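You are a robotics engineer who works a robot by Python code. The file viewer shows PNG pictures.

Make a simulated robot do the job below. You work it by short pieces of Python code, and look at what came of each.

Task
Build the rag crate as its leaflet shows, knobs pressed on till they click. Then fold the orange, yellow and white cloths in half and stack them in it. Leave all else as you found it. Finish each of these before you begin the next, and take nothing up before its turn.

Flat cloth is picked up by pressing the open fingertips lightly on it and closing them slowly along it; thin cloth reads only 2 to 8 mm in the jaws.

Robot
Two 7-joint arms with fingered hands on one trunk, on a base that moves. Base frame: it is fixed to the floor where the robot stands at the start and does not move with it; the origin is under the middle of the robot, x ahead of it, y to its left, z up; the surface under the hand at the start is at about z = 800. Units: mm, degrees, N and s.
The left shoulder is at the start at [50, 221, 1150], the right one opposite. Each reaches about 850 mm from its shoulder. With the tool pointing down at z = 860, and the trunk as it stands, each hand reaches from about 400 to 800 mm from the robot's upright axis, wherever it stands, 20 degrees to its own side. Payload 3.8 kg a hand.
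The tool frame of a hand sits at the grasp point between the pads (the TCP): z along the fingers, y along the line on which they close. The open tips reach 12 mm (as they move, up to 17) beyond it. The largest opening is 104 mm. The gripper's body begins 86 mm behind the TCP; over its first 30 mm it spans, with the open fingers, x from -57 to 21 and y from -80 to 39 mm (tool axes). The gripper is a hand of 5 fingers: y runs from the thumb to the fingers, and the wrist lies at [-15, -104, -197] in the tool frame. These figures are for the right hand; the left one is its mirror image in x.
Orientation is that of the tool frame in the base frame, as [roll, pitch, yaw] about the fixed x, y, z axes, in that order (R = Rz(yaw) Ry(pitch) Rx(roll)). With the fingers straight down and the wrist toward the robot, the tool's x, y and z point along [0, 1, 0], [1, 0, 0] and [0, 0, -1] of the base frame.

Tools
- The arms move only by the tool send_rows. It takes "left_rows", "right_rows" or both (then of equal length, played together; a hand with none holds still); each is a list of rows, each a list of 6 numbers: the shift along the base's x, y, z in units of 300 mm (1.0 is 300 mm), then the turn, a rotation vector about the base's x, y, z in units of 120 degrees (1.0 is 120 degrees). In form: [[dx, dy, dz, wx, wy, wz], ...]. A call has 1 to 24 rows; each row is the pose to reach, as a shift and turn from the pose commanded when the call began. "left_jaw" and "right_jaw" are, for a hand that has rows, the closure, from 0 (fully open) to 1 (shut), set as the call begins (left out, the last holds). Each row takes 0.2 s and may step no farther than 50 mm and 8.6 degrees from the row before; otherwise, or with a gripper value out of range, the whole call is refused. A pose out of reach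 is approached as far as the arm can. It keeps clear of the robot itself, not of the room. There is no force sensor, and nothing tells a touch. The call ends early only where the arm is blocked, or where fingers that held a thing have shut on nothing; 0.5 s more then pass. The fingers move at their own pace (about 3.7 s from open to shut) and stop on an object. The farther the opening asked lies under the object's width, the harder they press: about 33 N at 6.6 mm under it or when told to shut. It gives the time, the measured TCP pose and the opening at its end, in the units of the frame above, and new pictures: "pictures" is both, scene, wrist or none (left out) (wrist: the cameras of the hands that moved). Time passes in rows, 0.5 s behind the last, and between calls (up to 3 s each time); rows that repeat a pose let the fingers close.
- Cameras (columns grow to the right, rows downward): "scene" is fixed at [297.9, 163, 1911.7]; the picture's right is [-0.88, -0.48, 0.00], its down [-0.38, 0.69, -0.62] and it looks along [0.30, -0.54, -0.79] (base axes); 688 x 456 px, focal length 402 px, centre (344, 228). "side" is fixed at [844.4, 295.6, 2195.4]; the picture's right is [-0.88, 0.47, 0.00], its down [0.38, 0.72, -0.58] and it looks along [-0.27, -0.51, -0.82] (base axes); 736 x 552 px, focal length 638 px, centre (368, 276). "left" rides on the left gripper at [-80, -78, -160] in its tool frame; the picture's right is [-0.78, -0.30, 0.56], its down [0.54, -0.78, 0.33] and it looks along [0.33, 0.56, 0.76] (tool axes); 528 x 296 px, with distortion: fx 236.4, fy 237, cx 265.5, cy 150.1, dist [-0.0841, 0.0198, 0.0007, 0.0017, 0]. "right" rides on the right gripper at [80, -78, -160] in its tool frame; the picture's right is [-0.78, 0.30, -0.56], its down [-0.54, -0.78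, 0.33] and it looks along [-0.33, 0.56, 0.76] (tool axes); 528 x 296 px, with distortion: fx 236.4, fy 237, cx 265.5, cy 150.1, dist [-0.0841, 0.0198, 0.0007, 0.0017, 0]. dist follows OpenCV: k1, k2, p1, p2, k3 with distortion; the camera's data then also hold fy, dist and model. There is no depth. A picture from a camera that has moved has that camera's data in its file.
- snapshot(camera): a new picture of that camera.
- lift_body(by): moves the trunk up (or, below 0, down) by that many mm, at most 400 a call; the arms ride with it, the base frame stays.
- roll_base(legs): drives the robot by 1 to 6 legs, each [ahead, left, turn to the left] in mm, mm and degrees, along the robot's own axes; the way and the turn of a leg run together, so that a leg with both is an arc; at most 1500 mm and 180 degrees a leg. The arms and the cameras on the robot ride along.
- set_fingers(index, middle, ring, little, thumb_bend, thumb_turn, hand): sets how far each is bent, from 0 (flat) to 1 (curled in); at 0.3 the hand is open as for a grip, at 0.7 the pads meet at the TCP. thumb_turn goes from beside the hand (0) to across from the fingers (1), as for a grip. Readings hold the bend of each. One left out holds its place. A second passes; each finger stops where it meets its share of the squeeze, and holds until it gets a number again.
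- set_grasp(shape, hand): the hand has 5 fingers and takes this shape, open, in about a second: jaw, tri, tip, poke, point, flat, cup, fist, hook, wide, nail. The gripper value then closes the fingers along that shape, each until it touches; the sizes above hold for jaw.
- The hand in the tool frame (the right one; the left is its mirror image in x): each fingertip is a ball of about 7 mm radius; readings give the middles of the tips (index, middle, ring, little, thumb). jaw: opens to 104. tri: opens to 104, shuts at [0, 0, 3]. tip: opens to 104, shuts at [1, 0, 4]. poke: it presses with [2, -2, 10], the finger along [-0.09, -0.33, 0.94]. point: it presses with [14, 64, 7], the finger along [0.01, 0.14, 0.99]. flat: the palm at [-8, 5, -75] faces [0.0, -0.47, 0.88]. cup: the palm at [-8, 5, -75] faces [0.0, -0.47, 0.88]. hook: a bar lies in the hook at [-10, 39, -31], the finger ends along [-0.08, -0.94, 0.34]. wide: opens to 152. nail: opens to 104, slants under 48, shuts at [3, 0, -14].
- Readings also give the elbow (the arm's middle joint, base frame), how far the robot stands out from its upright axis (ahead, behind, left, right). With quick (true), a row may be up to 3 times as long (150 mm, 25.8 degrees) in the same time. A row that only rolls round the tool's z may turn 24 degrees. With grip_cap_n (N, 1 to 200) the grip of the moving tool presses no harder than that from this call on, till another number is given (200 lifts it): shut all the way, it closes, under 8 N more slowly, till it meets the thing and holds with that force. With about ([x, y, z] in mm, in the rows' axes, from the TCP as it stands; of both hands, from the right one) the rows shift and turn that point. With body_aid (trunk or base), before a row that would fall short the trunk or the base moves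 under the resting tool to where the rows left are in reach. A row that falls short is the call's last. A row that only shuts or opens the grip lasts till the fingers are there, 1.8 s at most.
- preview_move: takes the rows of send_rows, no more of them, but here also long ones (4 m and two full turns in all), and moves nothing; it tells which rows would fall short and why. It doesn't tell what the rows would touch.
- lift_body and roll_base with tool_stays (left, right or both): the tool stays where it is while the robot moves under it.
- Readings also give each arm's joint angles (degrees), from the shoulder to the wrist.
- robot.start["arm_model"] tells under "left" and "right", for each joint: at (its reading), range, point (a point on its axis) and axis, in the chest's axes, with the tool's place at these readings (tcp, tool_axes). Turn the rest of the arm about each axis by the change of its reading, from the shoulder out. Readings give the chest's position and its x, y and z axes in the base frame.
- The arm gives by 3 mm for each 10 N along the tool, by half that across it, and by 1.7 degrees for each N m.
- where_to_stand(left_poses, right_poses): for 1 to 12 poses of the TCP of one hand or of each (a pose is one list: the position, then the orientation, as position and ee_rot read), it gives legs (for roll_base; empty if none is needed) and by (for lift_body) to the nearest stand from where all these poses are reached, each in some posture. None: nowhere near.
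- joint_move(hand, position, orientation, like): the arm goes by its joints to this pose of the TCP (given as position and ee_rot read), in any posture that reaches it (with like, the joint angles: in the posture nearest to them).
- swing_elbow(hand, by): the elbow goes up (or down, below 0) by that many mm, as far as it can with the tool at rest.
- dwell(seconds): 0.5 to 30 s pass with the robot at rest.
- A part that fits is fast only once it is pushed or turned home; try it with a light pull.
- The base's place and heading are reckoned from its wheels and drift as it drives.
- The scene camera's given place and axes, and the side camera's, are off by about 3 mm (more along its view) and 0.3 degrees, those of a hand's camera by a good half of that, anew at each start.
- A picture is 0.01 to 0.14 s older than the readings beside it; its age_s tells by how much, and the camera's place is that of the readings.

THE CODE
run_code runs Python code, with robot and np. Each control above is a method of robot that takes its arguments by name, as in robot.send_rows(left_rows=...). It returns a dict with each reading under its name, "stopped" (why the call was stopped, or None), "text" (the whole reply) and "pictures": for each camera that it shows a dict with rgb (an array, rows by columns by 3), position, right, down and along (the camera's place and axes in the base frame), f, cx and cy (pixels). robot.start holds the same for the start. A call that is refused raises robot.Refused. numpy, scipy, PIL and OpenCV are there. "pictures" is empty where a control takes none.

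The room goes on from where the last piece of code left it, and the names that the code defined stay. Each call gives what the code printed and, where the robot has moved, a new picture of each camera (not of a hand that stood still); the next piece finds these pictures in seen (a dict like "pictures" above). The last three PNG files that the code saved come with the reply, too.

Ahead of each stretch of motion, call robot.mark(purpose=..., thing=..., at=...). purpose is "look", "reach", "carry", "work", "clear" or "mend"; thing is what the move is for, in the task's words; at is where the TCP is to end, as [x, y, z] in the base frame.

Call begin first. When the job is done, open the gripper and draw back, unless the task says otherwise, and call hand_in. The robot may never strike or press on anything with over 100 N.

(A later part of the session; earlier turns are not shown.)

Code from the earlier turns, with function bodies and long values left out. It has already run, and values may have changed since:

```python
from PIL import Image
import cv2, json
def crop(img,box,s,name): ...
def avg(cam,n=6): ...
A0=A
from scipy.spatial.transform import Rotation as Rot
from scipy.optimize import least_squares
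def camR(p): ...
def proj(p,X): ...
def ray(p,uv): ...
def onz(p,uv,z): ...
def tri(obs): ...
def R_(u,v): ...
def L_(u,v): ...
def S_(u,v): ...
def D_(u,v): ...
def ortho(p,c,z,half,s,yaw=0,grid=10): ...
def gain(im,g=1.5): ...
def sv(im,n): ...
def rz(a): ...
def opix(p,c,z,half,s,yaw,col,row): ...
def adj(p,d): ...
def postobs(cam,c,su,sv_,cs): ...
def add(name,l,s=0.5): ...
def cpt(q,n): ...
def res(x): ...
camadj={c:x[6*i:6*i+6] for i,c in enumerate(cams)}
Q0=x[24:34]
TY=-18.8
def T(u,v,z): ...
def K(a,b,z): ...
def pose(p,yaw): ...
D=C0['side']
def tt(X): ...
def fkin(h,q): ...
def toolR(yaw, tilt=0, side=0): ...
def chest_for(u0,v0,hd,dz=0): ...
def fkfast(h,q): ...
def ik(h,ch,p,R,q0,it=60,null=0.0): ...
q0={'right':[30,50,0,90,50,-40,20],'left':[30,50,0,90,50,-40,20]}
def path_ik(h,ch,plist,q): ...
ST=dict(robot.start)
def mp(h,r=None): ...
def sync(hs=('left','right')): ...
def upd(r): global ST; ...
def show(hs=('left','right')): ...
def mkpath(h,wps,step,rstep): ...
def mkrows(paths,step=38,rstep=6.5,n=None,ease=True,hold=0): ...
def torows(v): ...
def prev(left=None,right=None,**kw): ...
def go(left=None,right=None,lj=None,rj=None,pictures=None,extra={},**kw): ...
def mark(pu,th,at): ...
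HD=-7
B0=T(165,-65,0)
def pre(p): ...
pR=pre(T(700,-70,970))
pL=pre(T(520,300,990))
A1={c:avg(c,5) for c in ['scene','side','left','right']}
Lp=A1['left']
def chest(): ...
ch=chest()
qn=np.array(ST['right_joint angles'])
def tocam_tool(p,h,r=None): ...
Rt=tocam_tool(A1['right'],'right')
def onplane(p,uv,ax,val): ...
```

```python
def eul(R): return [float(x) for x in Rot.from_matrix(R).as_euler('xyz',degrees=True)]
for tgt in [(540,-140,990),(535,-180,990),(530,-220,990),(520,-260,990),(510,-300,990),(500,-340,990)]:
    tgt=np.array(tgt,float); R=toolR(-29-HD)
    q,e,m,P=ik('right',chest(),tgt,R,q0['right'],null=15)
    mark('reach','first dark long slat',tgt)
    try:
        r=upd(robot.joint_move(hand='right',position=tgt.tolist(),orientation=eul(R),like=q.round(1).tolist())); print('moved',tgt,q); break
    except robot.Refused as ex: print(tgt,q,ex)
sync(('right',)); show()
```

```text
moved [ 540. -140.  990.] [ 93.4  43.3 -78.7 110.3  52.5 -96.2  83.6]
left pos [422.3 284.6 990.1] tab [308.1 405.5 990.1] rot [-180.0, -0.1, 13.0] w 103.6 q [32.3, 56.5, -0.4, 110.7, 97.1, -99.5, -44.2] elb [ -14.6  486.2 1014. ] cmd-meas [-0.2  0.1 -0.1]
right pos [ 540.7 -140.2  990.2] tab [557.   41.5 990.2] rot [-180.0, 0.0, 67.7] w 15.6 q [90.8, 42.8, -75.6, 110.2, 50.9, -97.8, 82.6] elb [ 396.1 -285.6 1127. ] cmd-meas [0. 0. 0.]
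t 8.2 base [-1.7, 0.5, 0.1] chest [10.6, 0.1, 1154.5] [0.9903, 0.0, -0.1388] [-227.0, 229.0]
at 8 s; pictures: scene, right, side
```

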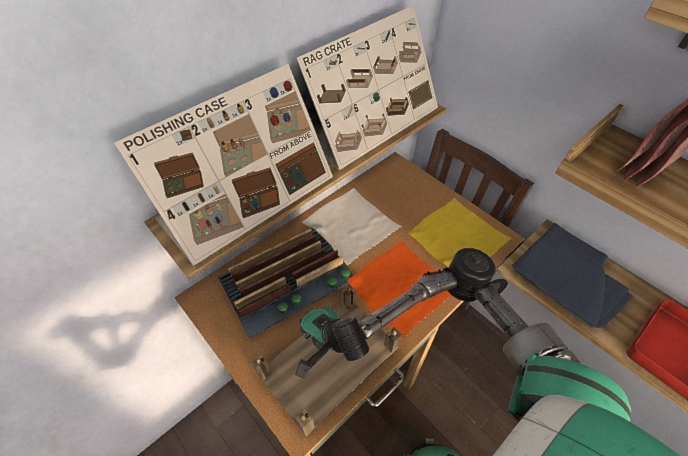

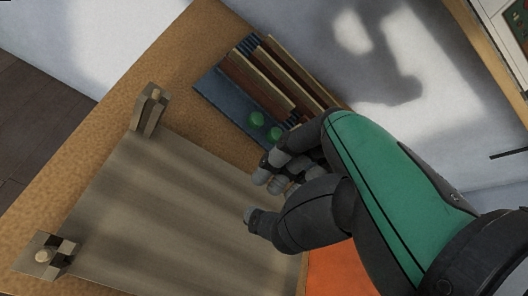

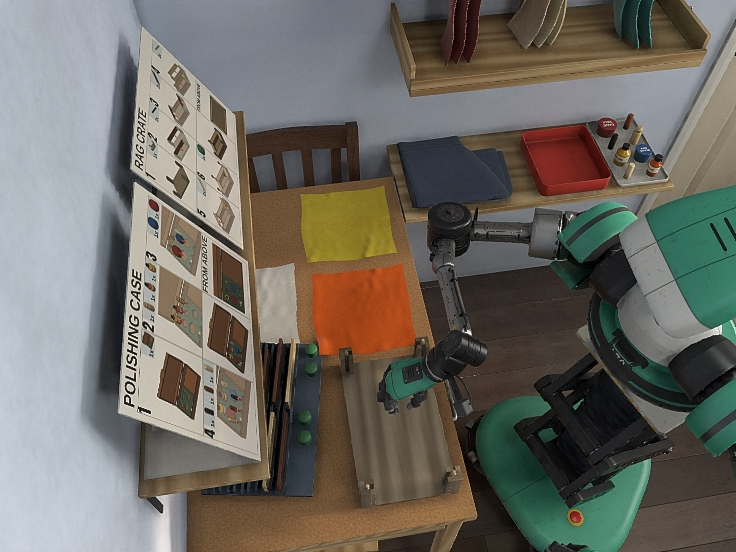

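```python
A2={c:avg(c,5) for c in ['scene','side','left','right']}
for z in [500,550,600,650,700]: print(z,onz(D,(536,384),z),onz(D,(590,470),z))
for z in [200,250,300,350]: print(z,onz(D,(517,428),z),onz(D,(562,500),z))
crop(gain(A2['side']['rgb']),(460,320,680,552),5,'a.png')
```

```text
500 [  35.  -191.8  500. ] [ 58.6  80.4 500. ]
550 [  58.9 -177.5  550. ] [ 81.8  86.7 550. ]
600 [  82.8 -163.1  600. ] [105.   93.1 600. ]
650 [ 106.7 -148.8  650. ] [128.2  99.4 650. ]
700 [ 130.6 -134.5  700. ] [151.4 105.7 700. ]
200 [  41.6 -178.9  200. ] [ 55.2  75.6 200. ]
250 [  61.7 -167.1  250. ] [ 75.   81.1 250. ]
300 [  81.8 -155.2  300. ] [ 94.8  86.6 300. ]
350 [ 102.  -143.3  350. ] [114.6  92.1 350. ]
at 8 s; pictures: a.png
```

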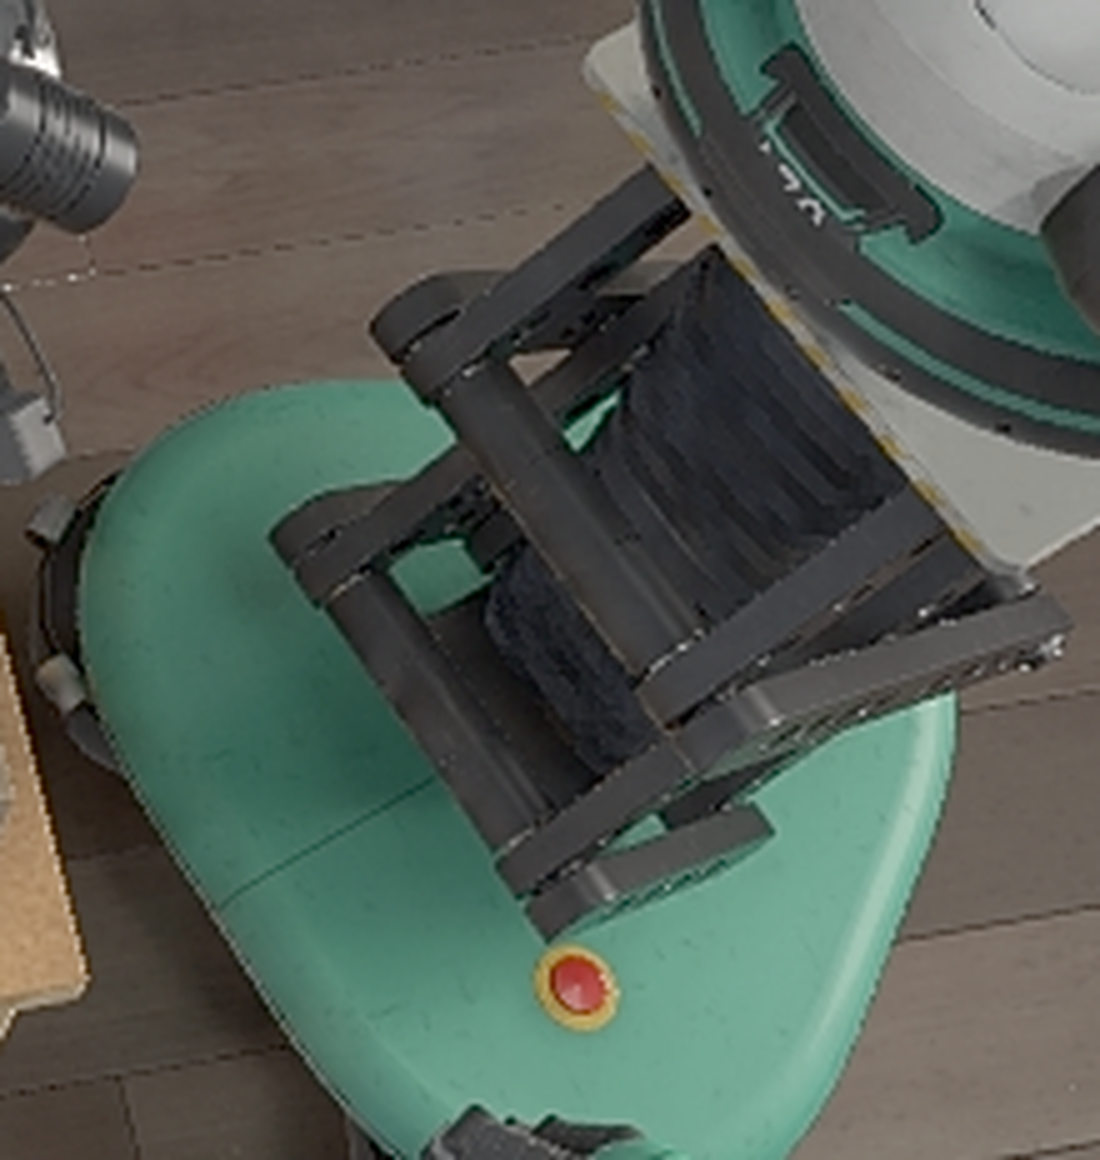

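```python
mark('reach','first dark long slat',B0+rz(HD)@np.array(ST['right_position']))
r=upd(robot.roll_base(legs=[[143.8,-106.4,-7]])); sync(); show()
A3={c:avg(c,5) for c in ['scene','side','left','right']}
sv(cv2.resize(gain(A3['right']['rgb'],1.3),None,fx=3,fy=3,interpolation=cv2.INTER_CUBIC),'a.png')
```

```text
left pos [591.8 110.3 989.6] tab [524.7 295.1 989.6] rot [-179.9, 0.0, 5.6] w 103.6 q [32.3, 56.5, -0.4, 110.7, 97.1, -99.5, -44.2] elb [ 214.4  416.2 1013.9] cmd-meas [0. 0. 0.]
right pos [ 654.3 -325.8  988.9] tab [724.4 -97.6 988.9] rot [180.0, 0.0, 60.6] w 15.6 q [90.7, 42.9, -75.6, 110.4, 50.9, -97.8, 82.4] elb [ 522.4 -402.1 1127. ] cmd-meas [0. 0. 0.]
t 10.4 base [134.5, -115.2, -7.2] chest [146.8, -119.0, 1154.3] [0.982, -0.1269, -0.1396] [-227.0, 229.0]
at 10 s; pictures: scene, right, left, side, a.png
```

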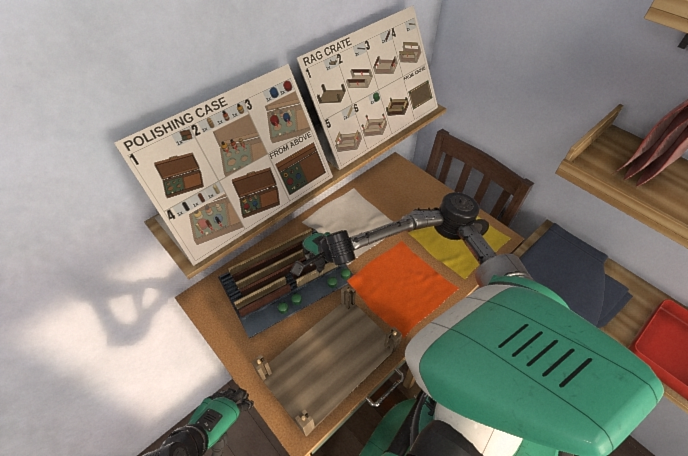

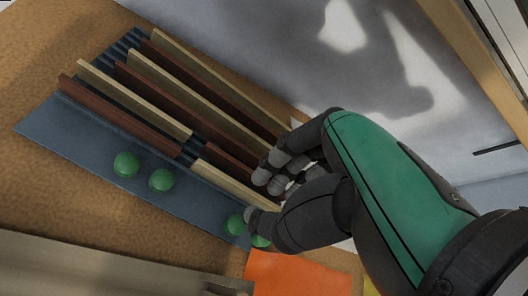

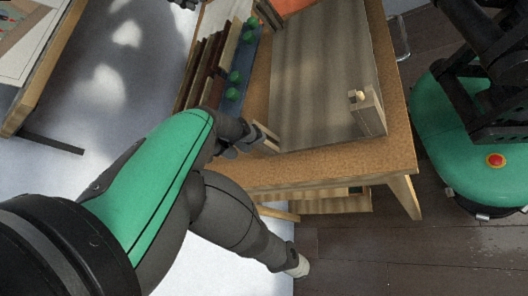

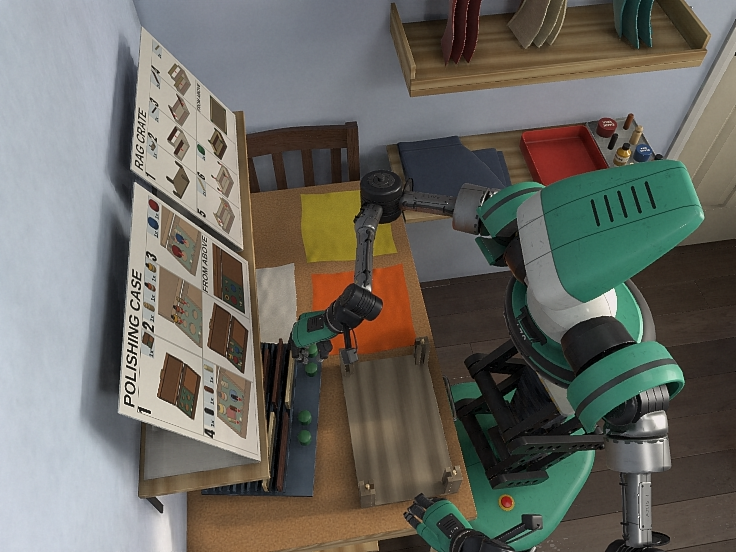

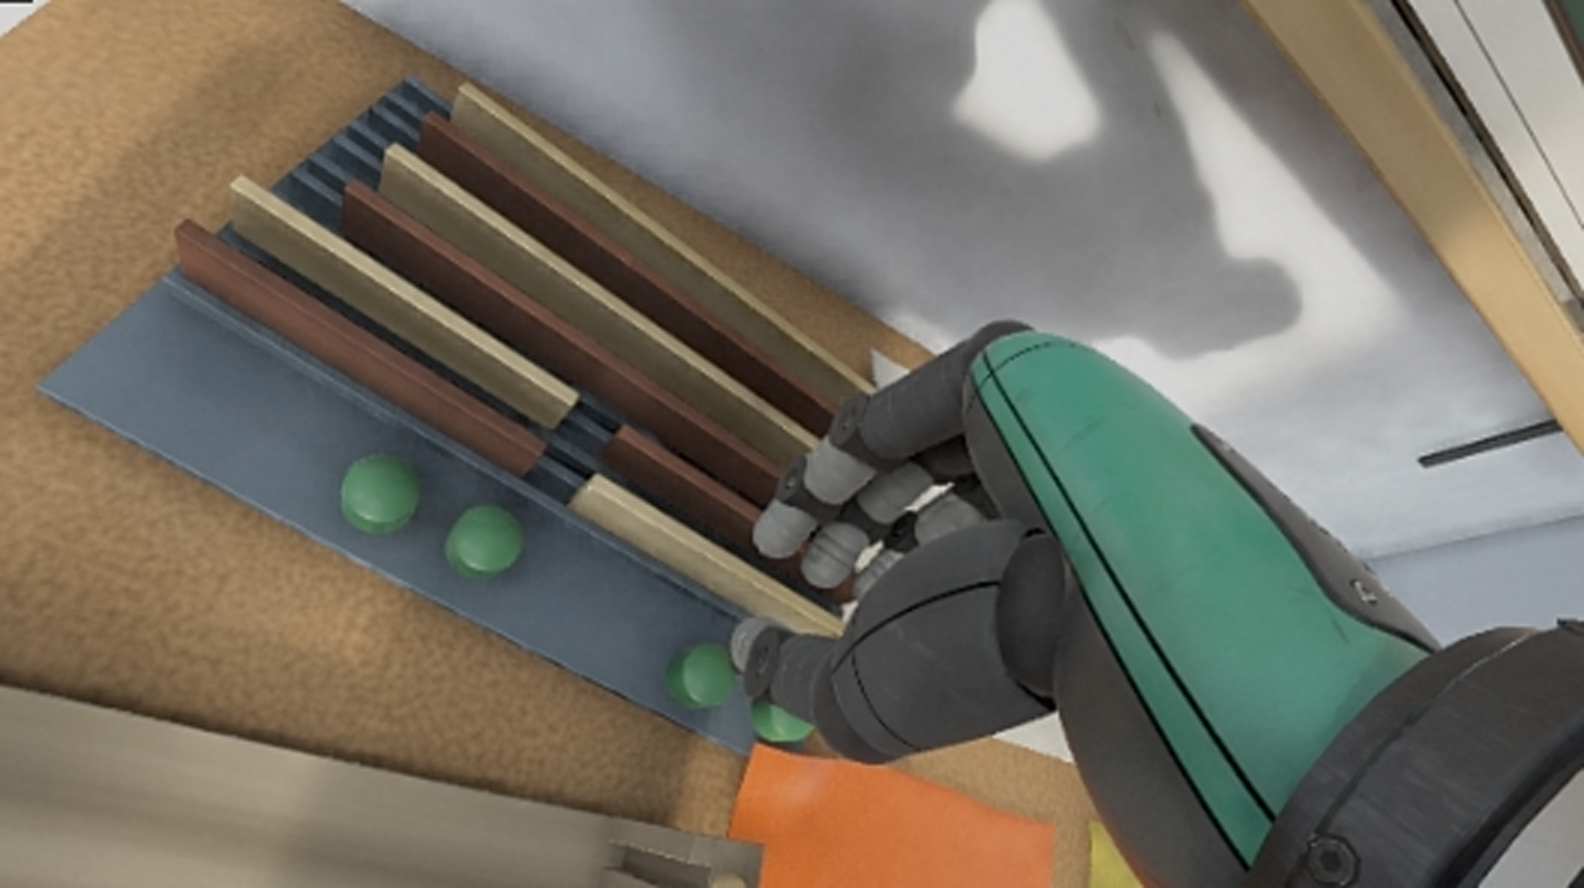

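```python
from scipy.ndimage import map_coordinates, gaussian_filter
def box(c,R,h): return (np.array(c,float),np.array(R,float),np.array(h,float))
def box_edges(b):
    c,R,h=b; E=[]
    for ax in range(3):
        o=[i for i in range(3) if i!=ax]
        for s1 in(-1,1):
            for s2 in(-1,1):
                a=np.zeros(3); a[o[0]]=s1; a[o[1]]=s2; p=a.copy(); q=a.copy(); p[ax]=-1; q[ax]=1; E.append((p,q))
    return E
def hidden(cam,X,boxes):
    H=np.zeros(len(X),bool)
    for c,R,h in boxes:
        o=(cam-c)@R; d=(X-c)@R-o; d=np.where(abs(d)<1e-9,1e-9,d); hh=h-0.05
        t1=(-hh-o)/d; t2=(hh-o)/d; tn=np.minimum(t1,t2).max(1); tf=np.maximum(t1,t2).min(1)
        H|=(tn<tf)&(tn<0.9999)&(tf>0)
    return H
def samples(p,boxes,use=None,mask=None,spacing=2.0,filt=None,margin=1.0):
    out=[]
    for bi,b in enumerate(boxes):
        if use is not None and bi not in use: continue
        c,R,h=b
        for ei,(a,e) in enumerate(box_edges(b)):
            L=np.linalg.norm((e-a)*h); n=max(2,min(60,int(L/spacing)))
            m=min(0.3,margin/L); t=np.linspace(m,1-m,n); U=a+np.outer(t,e-a); X=c+(U*h)@R.T
            ok=~hidden(p['position'],X,boxes)&((X-p['position'])@p['along']>30)
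            uv=proj(p,X); Hh,W=p['rgb'].shape[:2]
            cc=(X-p['position'])@camR(p).T
            ok&=(uv[:,0]>4)&(uv[:,0]<W-4)&(uv[:,1]>4)&(uv[:,1]<Hh-4)&(np.hypot(cc[:,0],cc[:,1])<1.6*cc[:,2])
            if mask is not None: ok&=~mask[np.clip(uv[:,1].astype(int),0,Hh-1),np.clip(uv[:,0].astype(int),0,W-1)]
            for k in np.where(ok)[0]:
                if filt is None or filt(bi,U[k],X[k]): out.append((bi,U[k],(e-a)/2))
    return out
def spts(S_,boxes):
    bi=np.array([s[0] for s in S_]); U=np.array([s[1] for s in S_]); Dd=np.array([s[2] for s in S_])
    c=np.array([b[0] for b in boxes])[bi]; R=np.array([b[1] for b in boxes])[bi]; h=np.array([b[2] for b in boxes])[bi]
    return c+np.einsum('nij,nj->ni',R,U*h),np.einsum('nij,nj->ni',R,Dd)
def edge_meas(p,X,Dn,rad,thr=2.0):
    if '_f' not in p: p['_f']=gaussian_filter(255*(p['rgb']/255.)**1.0,(0.5,0.5,0))
    uv=proj(p,X); tg=proj(p,X+Dn*0.5)-uv; tg/=np.linalg.norm(tg,axis=1)[:,None]+1e-9; nn=np.c_[-tg[:,1],tg[:,0]]
    ss=np.arange(-rad-1,rad+1.01,0.125); prof=0
    for a in(-1,0,1):
        Pp=uv[:,None,:]+ss[None,:,None]*nn[:,None,:]+a*tg[:,None,:]-0.5
        prof=prof+np.stack([map_coordinates(p['_f'][...,c],[Pp[...,1],Pp[...,0]],order=3,mode='nearest') for c in range(3)],-1)/3
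    g=np.linalg.norm(prof[:,8:]-prof[:,:-8],axis=-1); s2=ss[4:-4]
    loc=(g[:,1:-1]>=g[:,:-2])&(g[:,1:-1]>g[:,2:]); sc=np.where(loc,g[:,1:-1]*np.exp(-0.5*(s2[1:-1]/(rad*0.7))**2),0)
    k=sc.argmax(1); gg=g[np.arange(len(k)),k+1]; ok=(sc.max(1)>0)&(gg>thr*2)&(abs(s2[k+1])<=rad)
    return uv+s2[k+1][:,None]*nn,nn,np.where(ok,np.clip(gg/25,0,1),0)
def fit(model,x0,views,prior=None,rads=(4,2.5,1.5,1.2),verbose=True,**kw):
    # model(x,i)->(camera,boxes); views: list of dict(use=,mask=,filt=)
    x=np.array(x0,float)
    for rad in rads:
        M=[]
        for i,v in enumerate(views):
            p,b=model(x,i); S_=samples(p,b,**v,**kw)
            if not S_: M.append(None); continue
            X,Dn=spts(S_,b); M.append((S_,)+edge_meas(p,X,Dn,rad))
        def f(x):
            r=[]
            for i,m in enumerate(M):
                if m is None: continue
                p,b=model(x,i); X,_=spts(m[0],b); e=((proj(p,X)-m[1])*m[2]).sum(1)
                sc=max(0.35,rad/4); r.append(np.sign(e)*np.sqrt(np.log1p((e/sc)**2))*m[3])
            if prior: r.append(np.array(prior(x),float))
            return np.concatenate(r)
        s=least_squares(f,x,diff_step=None,x_scale=1.0,max_nfev=25); x=s.x
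    if verbose:
        for i,m in enumerate(M):
            if m is None: continue
            p,b=model(x,i); X,_=spts(m[0],b); e=((proj(p,X)-m[1])*m[2]).sum(1)[m[3]>0.3]; print(' view',i,'n',len(e),'of',len(m[3]),'med|e| %.2f'%np.median(abs(e)))
    return x
def overlay(p,boxes,bb=None,s=3,mask=None,g=1.3,extra=None):
    im=gain(p['rgb'],g); Hh,W=im.shape[:2]; bb=bb or (0,0,W,Hh); bb=[int(v) for v in bb]
    im=np.array(Image.fromarray(im).crop(bb).resize((int((bb[2]-bb[0])*s),int((bb[3]-bb[1])*s)),Image.BICUBIC))
    S_=samples(p,boxes,mask=mask,spacing=1.0,margin=0.01) if boxes else []
    if S_:
        for u,v in (proj(p,spts(S_,boxes)[0])-bb[:2])*s: cv2.circle(im,(int(u),int(v)),1,(255,0,255),-1)
    if extra is not None:
        for u,v in (proj(p,extra)-bb[:2])*s: cv2.circle(im,(int(u),int(v)),1,(0,255,255),-1)
    return im
def pmask(poly,flip=False):
    m=np.zeros((296,528),np.uint8); P_=np.array(poly)
    if flip: P_=np.c_[531-P_[:,0],P_[:,1]]
    cv2.fillPoly(m,[P_.astype(np.int32)],1); return m>0
HP=[(240,180),(255,150),(275,127),(328,102),(360,108),(430,150),(490,205),(528,200),(528,296),(372,296),(350,243),(290,260),(268,248),(238,228),(240,200),(262,200)]
HM={'right':pmask(HP),'left':pmask(HP,True)}
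# rack model: x0,y0 (origin of rack frame), yaw, ztop, pitch, thickness, height, long length, short length, per-slat offsets
NAMES=['dSL','lSR','lSL','dSR','dL1','lL1','dL2','lL2']; ROW=[0,0,1,1,2,3,4,5]
def rack_boxes(x,present=None):
    ox,oy,yw,zt,pit,th,hh,Ll,Ls=x[:9]; da=x[9:17]; db=x[17:25]; B=[]
    for i in range(8):
        if present is not None and NAMES[i] not in present: B.append(box([0,0,-1000],np.eye(3),[1,1,1])); continue
        L=Ls if i<4 else Ll; b0=[94,-94,94,-94,0,0,0,0][i]
        B.append(box(np.array([ox,oy,zt-hh/2])+rz(yw)@np.array([(ROW[i]-2)*pit+da[i],b0+db[i],0]),rz(yw),[th/2,L/2,hh/2]))
    return B
c=K(851,86,0); xr0=np.r_[c[0],c[1],-29,849,30,8,40,296,166,np.zeros(16)]
sv(overlay(A3['right'],rack_boxes(xr0),(40,10,310,230),5,HM['right']),'a.png')
```

```text
at 10 s; pictures: a.png
```

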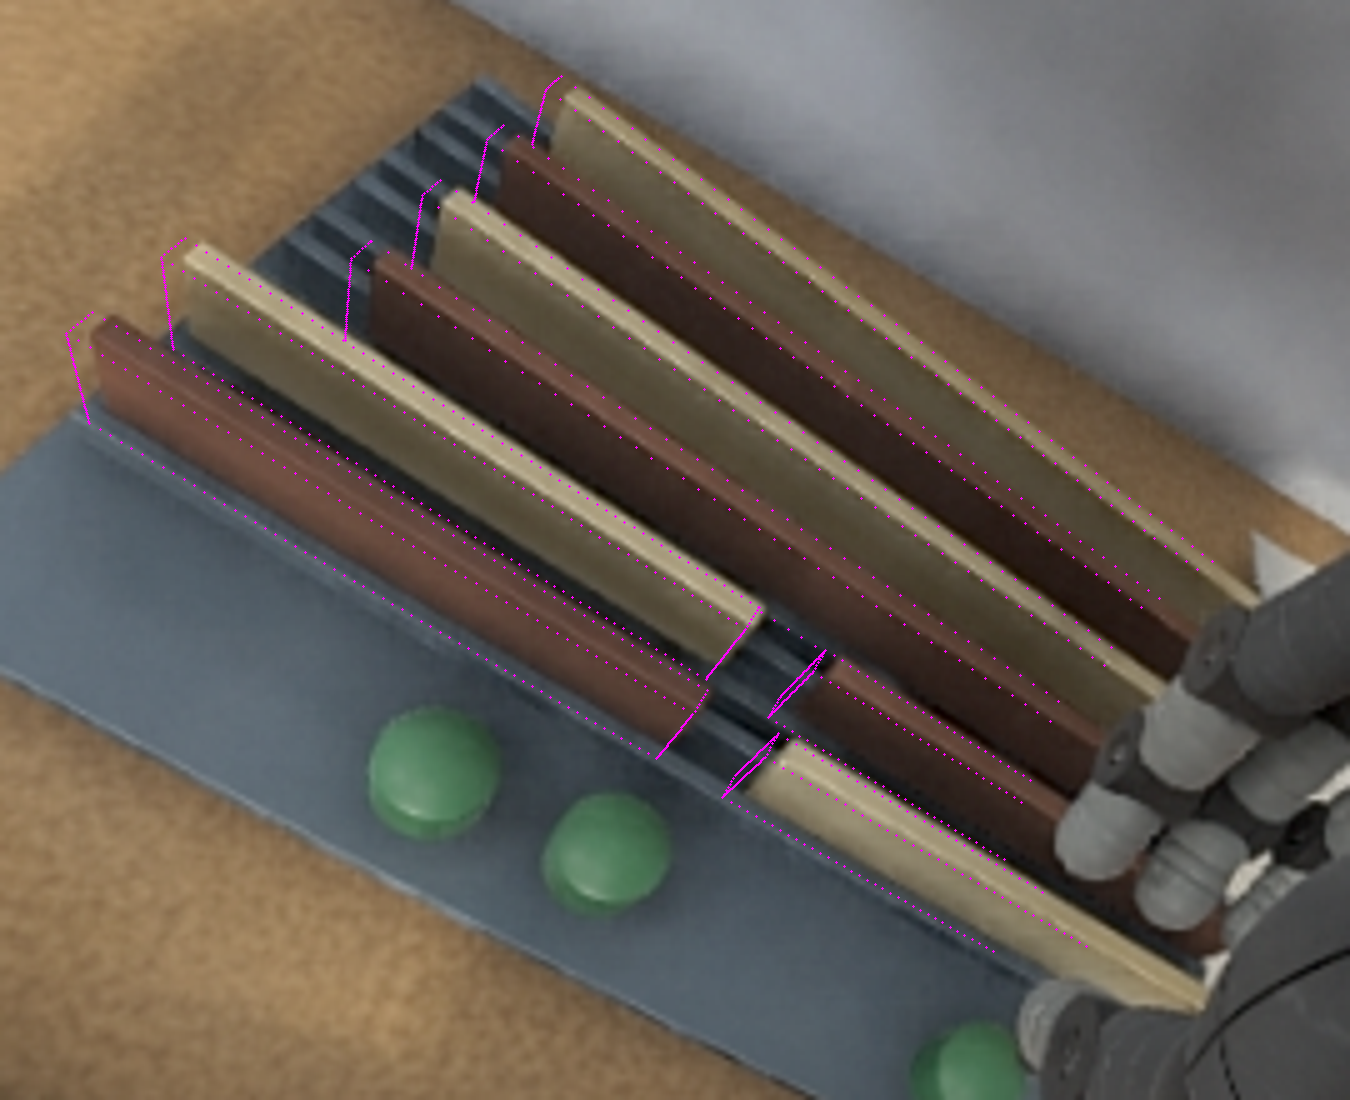

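```python
g=K(851,83,842); mark('reach','first dark long slat',g)
r=go(right=[(K(800,70,925),toolR(-29)),(K(851,83,878),toolR(-29))]); show(('right',))
A4={c:avg(c,5) for c in ['right']}; S4=dict(ST)
xr0[1]-=2.5; xr0[0]-=1.5; xr0[8]=163;xr0[7]=293
def topf(bi,U,X): return U[2]>0.2
PV=[A3['right'],A4['right']]
def model(x,i): return PV[i],rack_boxes(x)
pr=lambda x: np.r_[x[9:17]/0.7,x[17:25]/2,(x[6]-40)/1,(x[7]-293)/3,(x[8]-163)/5]
xr=fit(model,xr0,[dict(mask=HM['right'],filt=topf)]*2,pr,rads=(3,2,1.5,1.2)); print(xr, rz(29)@np.r_[xr[:2],0])
sv(overlay(A3['right'],rack_boxes(xr),(40,10,310,230),5,HM['right']),'a.png')
sv(overlay(A4['right'],rack_boxes(xr),(0,0,380,296),4,HM['right']),'b.png')
```

```text
right pos [ 783.2 -339.2  878.9] tab [850.7 -68.7 878.9] rot [180.0, -0.2, 61.1] w 15.6 q [84.3, 26.8, -81.1, 73.0, 42.8, -75.3, 71.9] elb [ 541.3 -323.9 1089. ] cmd-meas [ 1.3 -0.8 -0.9]
t 12.2 base [134.3, -115.0, -7.2] chest [145.9, -118.1, 1154.4] [0.9822, -0.1267, -0.1385] [-227.0, 229.0]
 view 0 n 702 of 881 med|e| 0.20
 view 1 n 631 of 728 med|e| 0.12
[ 786.5 -343.6  -29.3  845.1   30.6    7.8   40.   300.1  165.5   -2.5    0.9    0.7    0.8    0.5    0.3   -0.2   -0.5   -0.1    0.2    2.9   -0.1   -0.8
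    0.4   -1.3   -1.2] [854.5  80.7   0. ]
at 12 s; pictures: scene, right, side, a.png, b.png
```

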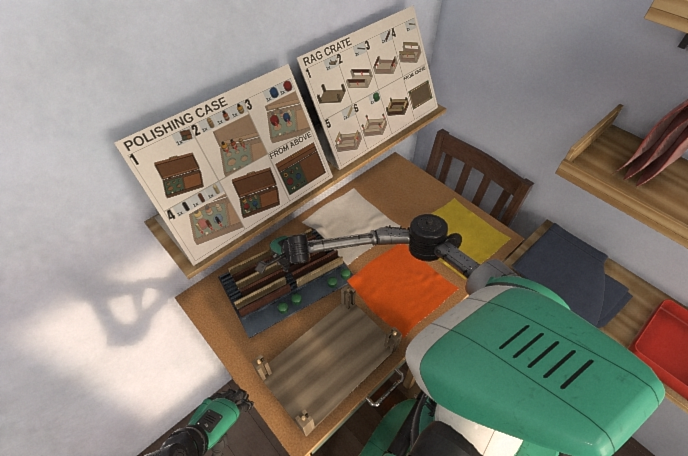

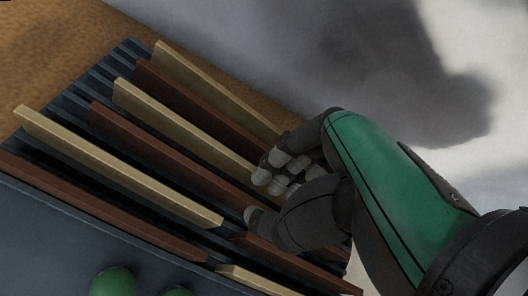

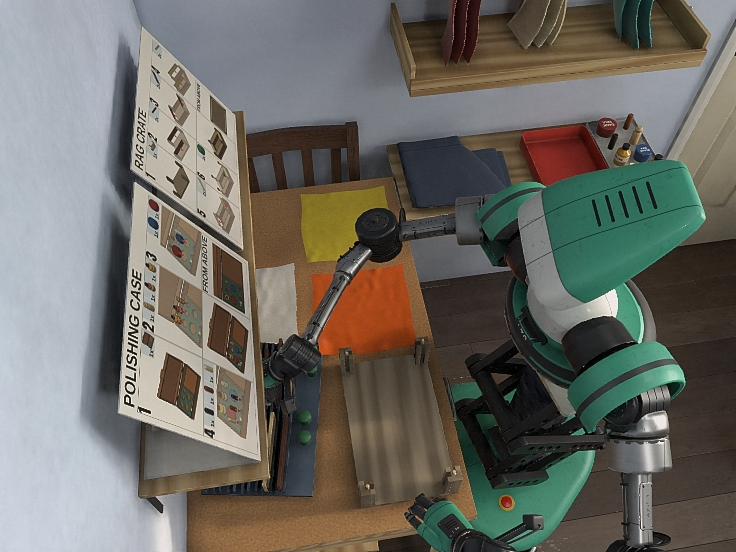

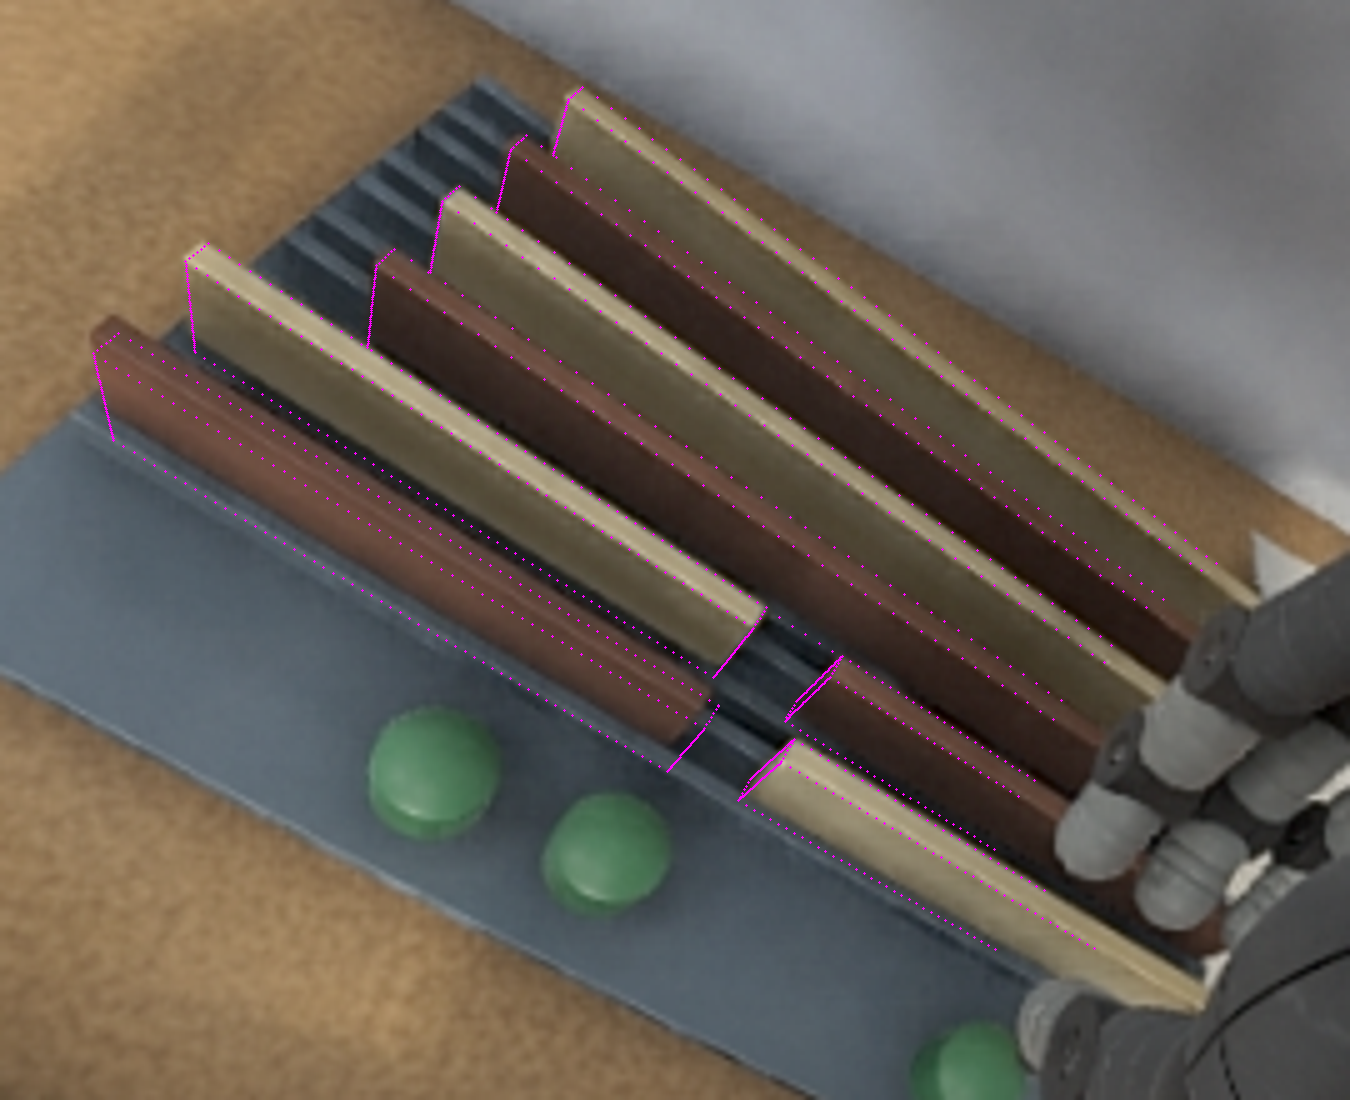

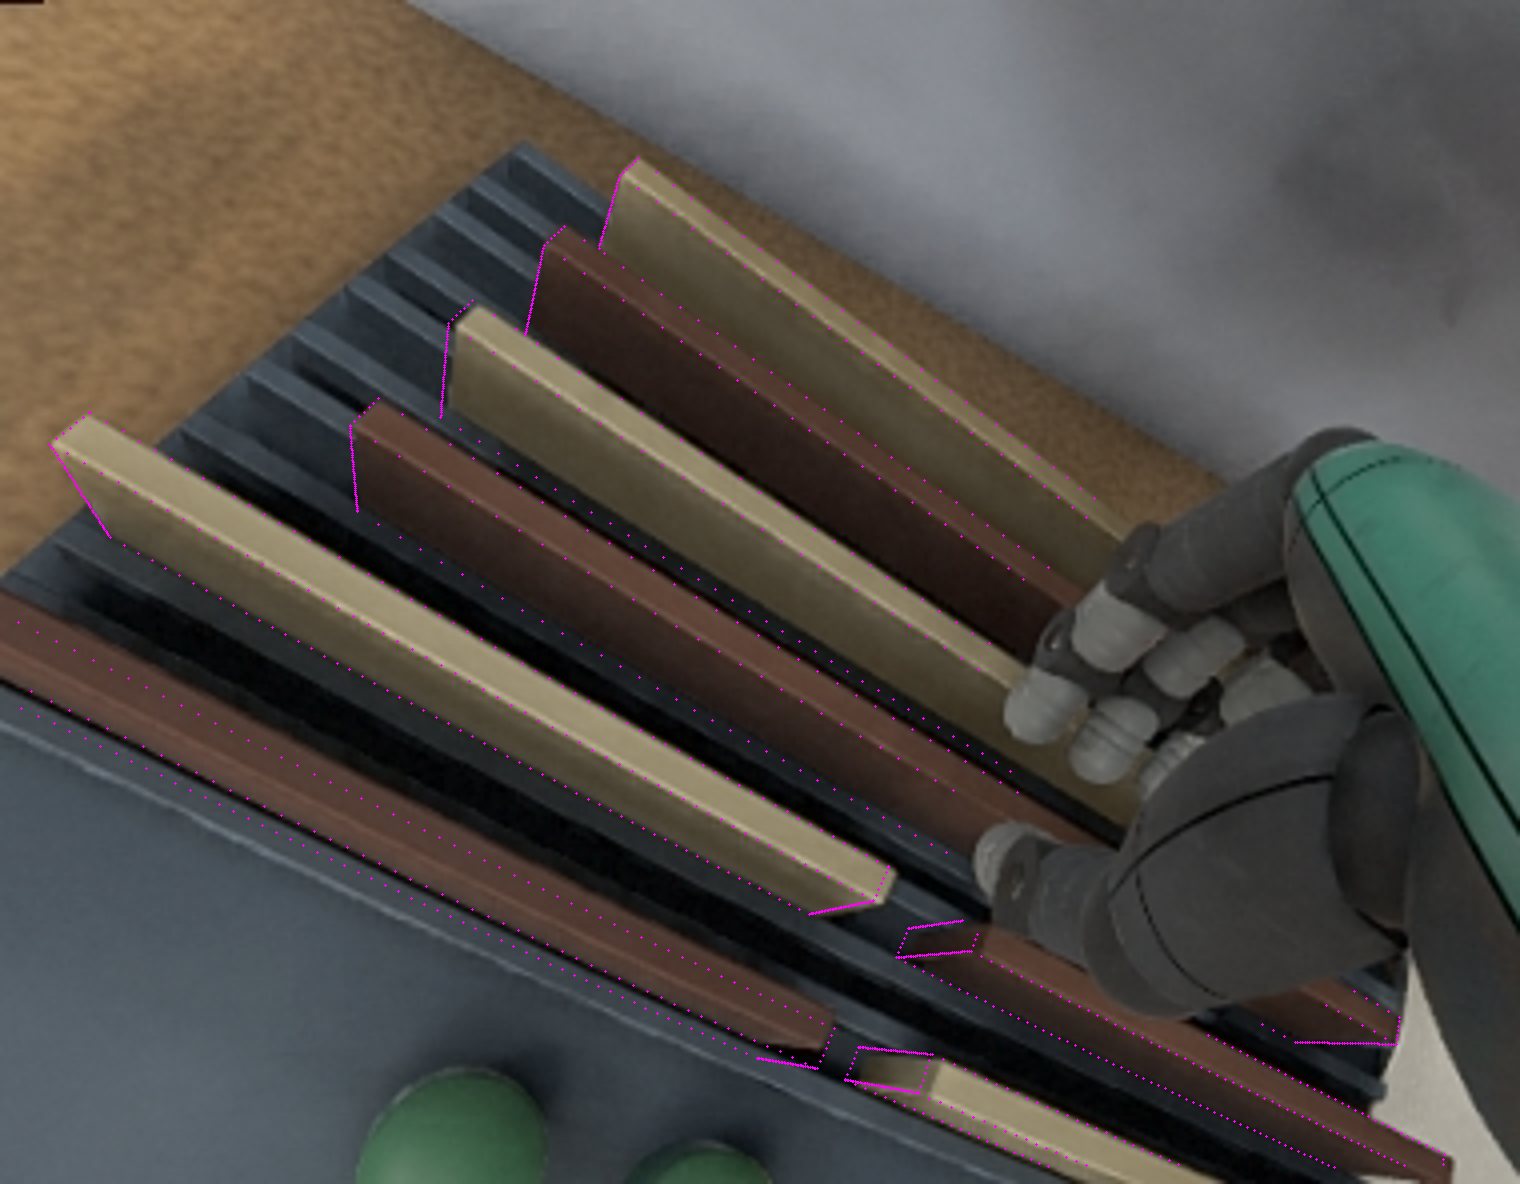

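```python
def crate_boxes(q):
    cx,cy,yw,zt,hu,hv,h,gw,gd,ph,bt=q[:11]; R=rz(yw); c=np.array([cx,cy,0]); B=[]
    def bx(u0,u1,v0,v1,z0,z1): B.append(box(c+R@np.array([(u0+u1)/2,(v0+v1)/2,(z0+z1)/2]),R,[abs(u1-u0)/2,abs(v1-v0)/2,abs(z1-z0)/2]))
    for su in(1,-1):
        for s_ in(1,-1):
            U=lambda a:su*(hu+a); V=lambda a:s_*(hv+a); k=h-gd; g=gw/2
            bx(U(-k),U(h),V(-k),V(h),zt-ph,zt); bx(U(g),U(h),V(-h),V(-k),zt-ph,zt); bx(U(-h),U(-k),V(g),V(h),zt-ph,zt); bx(U(-h),U(-g),V(-h),V(-g),zt-ph,zt)
            bx(U(-5),U(5),V(-5),V(5),zt,zt+12)
    bx(-hu-h,hu+h,-hv-h,hv+h,zt-ph-bt,zt-ph)
    return B
CUSE=[i for i in range(21) if i%5!=4]
_samples=samples
def samples(p,boxes,use=None,mask=None,spacing=2.0,filt=None,margin=1.0):
    S_=_samples(p,boxes,use,mask,spacing,filt,margin)
    if not S_: return S_
    X,_=spts(S_,boxes); bi=np.array([s[0] for s in S_]); drop=np.zeros(len(S_),bool)
    for j,(c,R,h) in enumerate(boxes):
        drop|=(bi!=j)&(abs((X-c)@R)<h+0.1).all(1)
    return [s for s,d in zip(S_,drop) if not d]
qc0=np.array([Q0[0],Q0[1],Q0[2],894,89.5,154.7,15,10.5,9.5,81,12])
HP0=[(220,296),(220,262),(262,230),(285,190),(290,168),(262,145),(268,120),(328,102),(360,108),(430,150),(490,205),(528,200),(528,296)]
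HMo={'right':pmask(HP0),'left':pmask(HP0,True)}
# first: each hand view alone, camera offset only
def fitcam(p,boxes,d0,view,sig=(5,.6),rads=(5,3,2,1.5)):
    return fit(lambda x,i:(adj(p,x),boxes),d0,[view],lambda x:x/np.array([sig[0]]*3+[sig[1]]*3),rads=rads)
for p in [A0['right'],A0['left'],A1['right'],A2['right'],A1['left'],A3['left'],A3['right'],A4['right'],A0['scene'],A0['side'],A3['scene'],A3['side']]:
    p['_f']=gaussian_filter(p['rgb'].astype(float),(0.5,0.5,0))
CB=crate_boxes(qc0)
V=[(A0['right'],camadj['right'],HMo['right']),(A0['left'],camadj['left'],HMo['left']),(A1['right'],np.zeros(6),HM['right']),(A2['right'],np.zeros(6),HM['right']),(A3['left'],np.zeros(6),HMo['left'])]
ds=[];ims=[]
for p,d0,m in V:
    d=fitcam(p,CB,d0,dict(use=CUSE,mask=m)); ds.append(d); print(d)
    ims.append(overlay(adj(p,d),CB,None,2.5,m))
sv(np.vstack(ims[:2]),'a.png'); sv(np.vstack(ims[2:4]),'b.png'); sv(ims[4],'c.png')
```

```text
view 0 n 678 of 705 med|e| 0.24
[-0.2  3.4 -4.1  0.  -0.   0.1]
 view 0 n 726 of 784 med|e| 0.20
[-3.5  0.4  3.1 -0.2 -0.4  0.1]
 view 0 n 675 of 719 med|e| 0.21
[ 2.  -4.3 -1.6 -0.1 -0.3 -0.6]
 view 0 n 748 of 794 med|e| 0.23
[-2.2  4.  -2.9 -0.3 -0.4  0.4]
 view 0 n 755 of 815 med|e| 0.24
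[-1.7  0.7  1.8 -0.5 -0.4  0. ]
at 12 s; pictures: a.png, b.png, c.png
```

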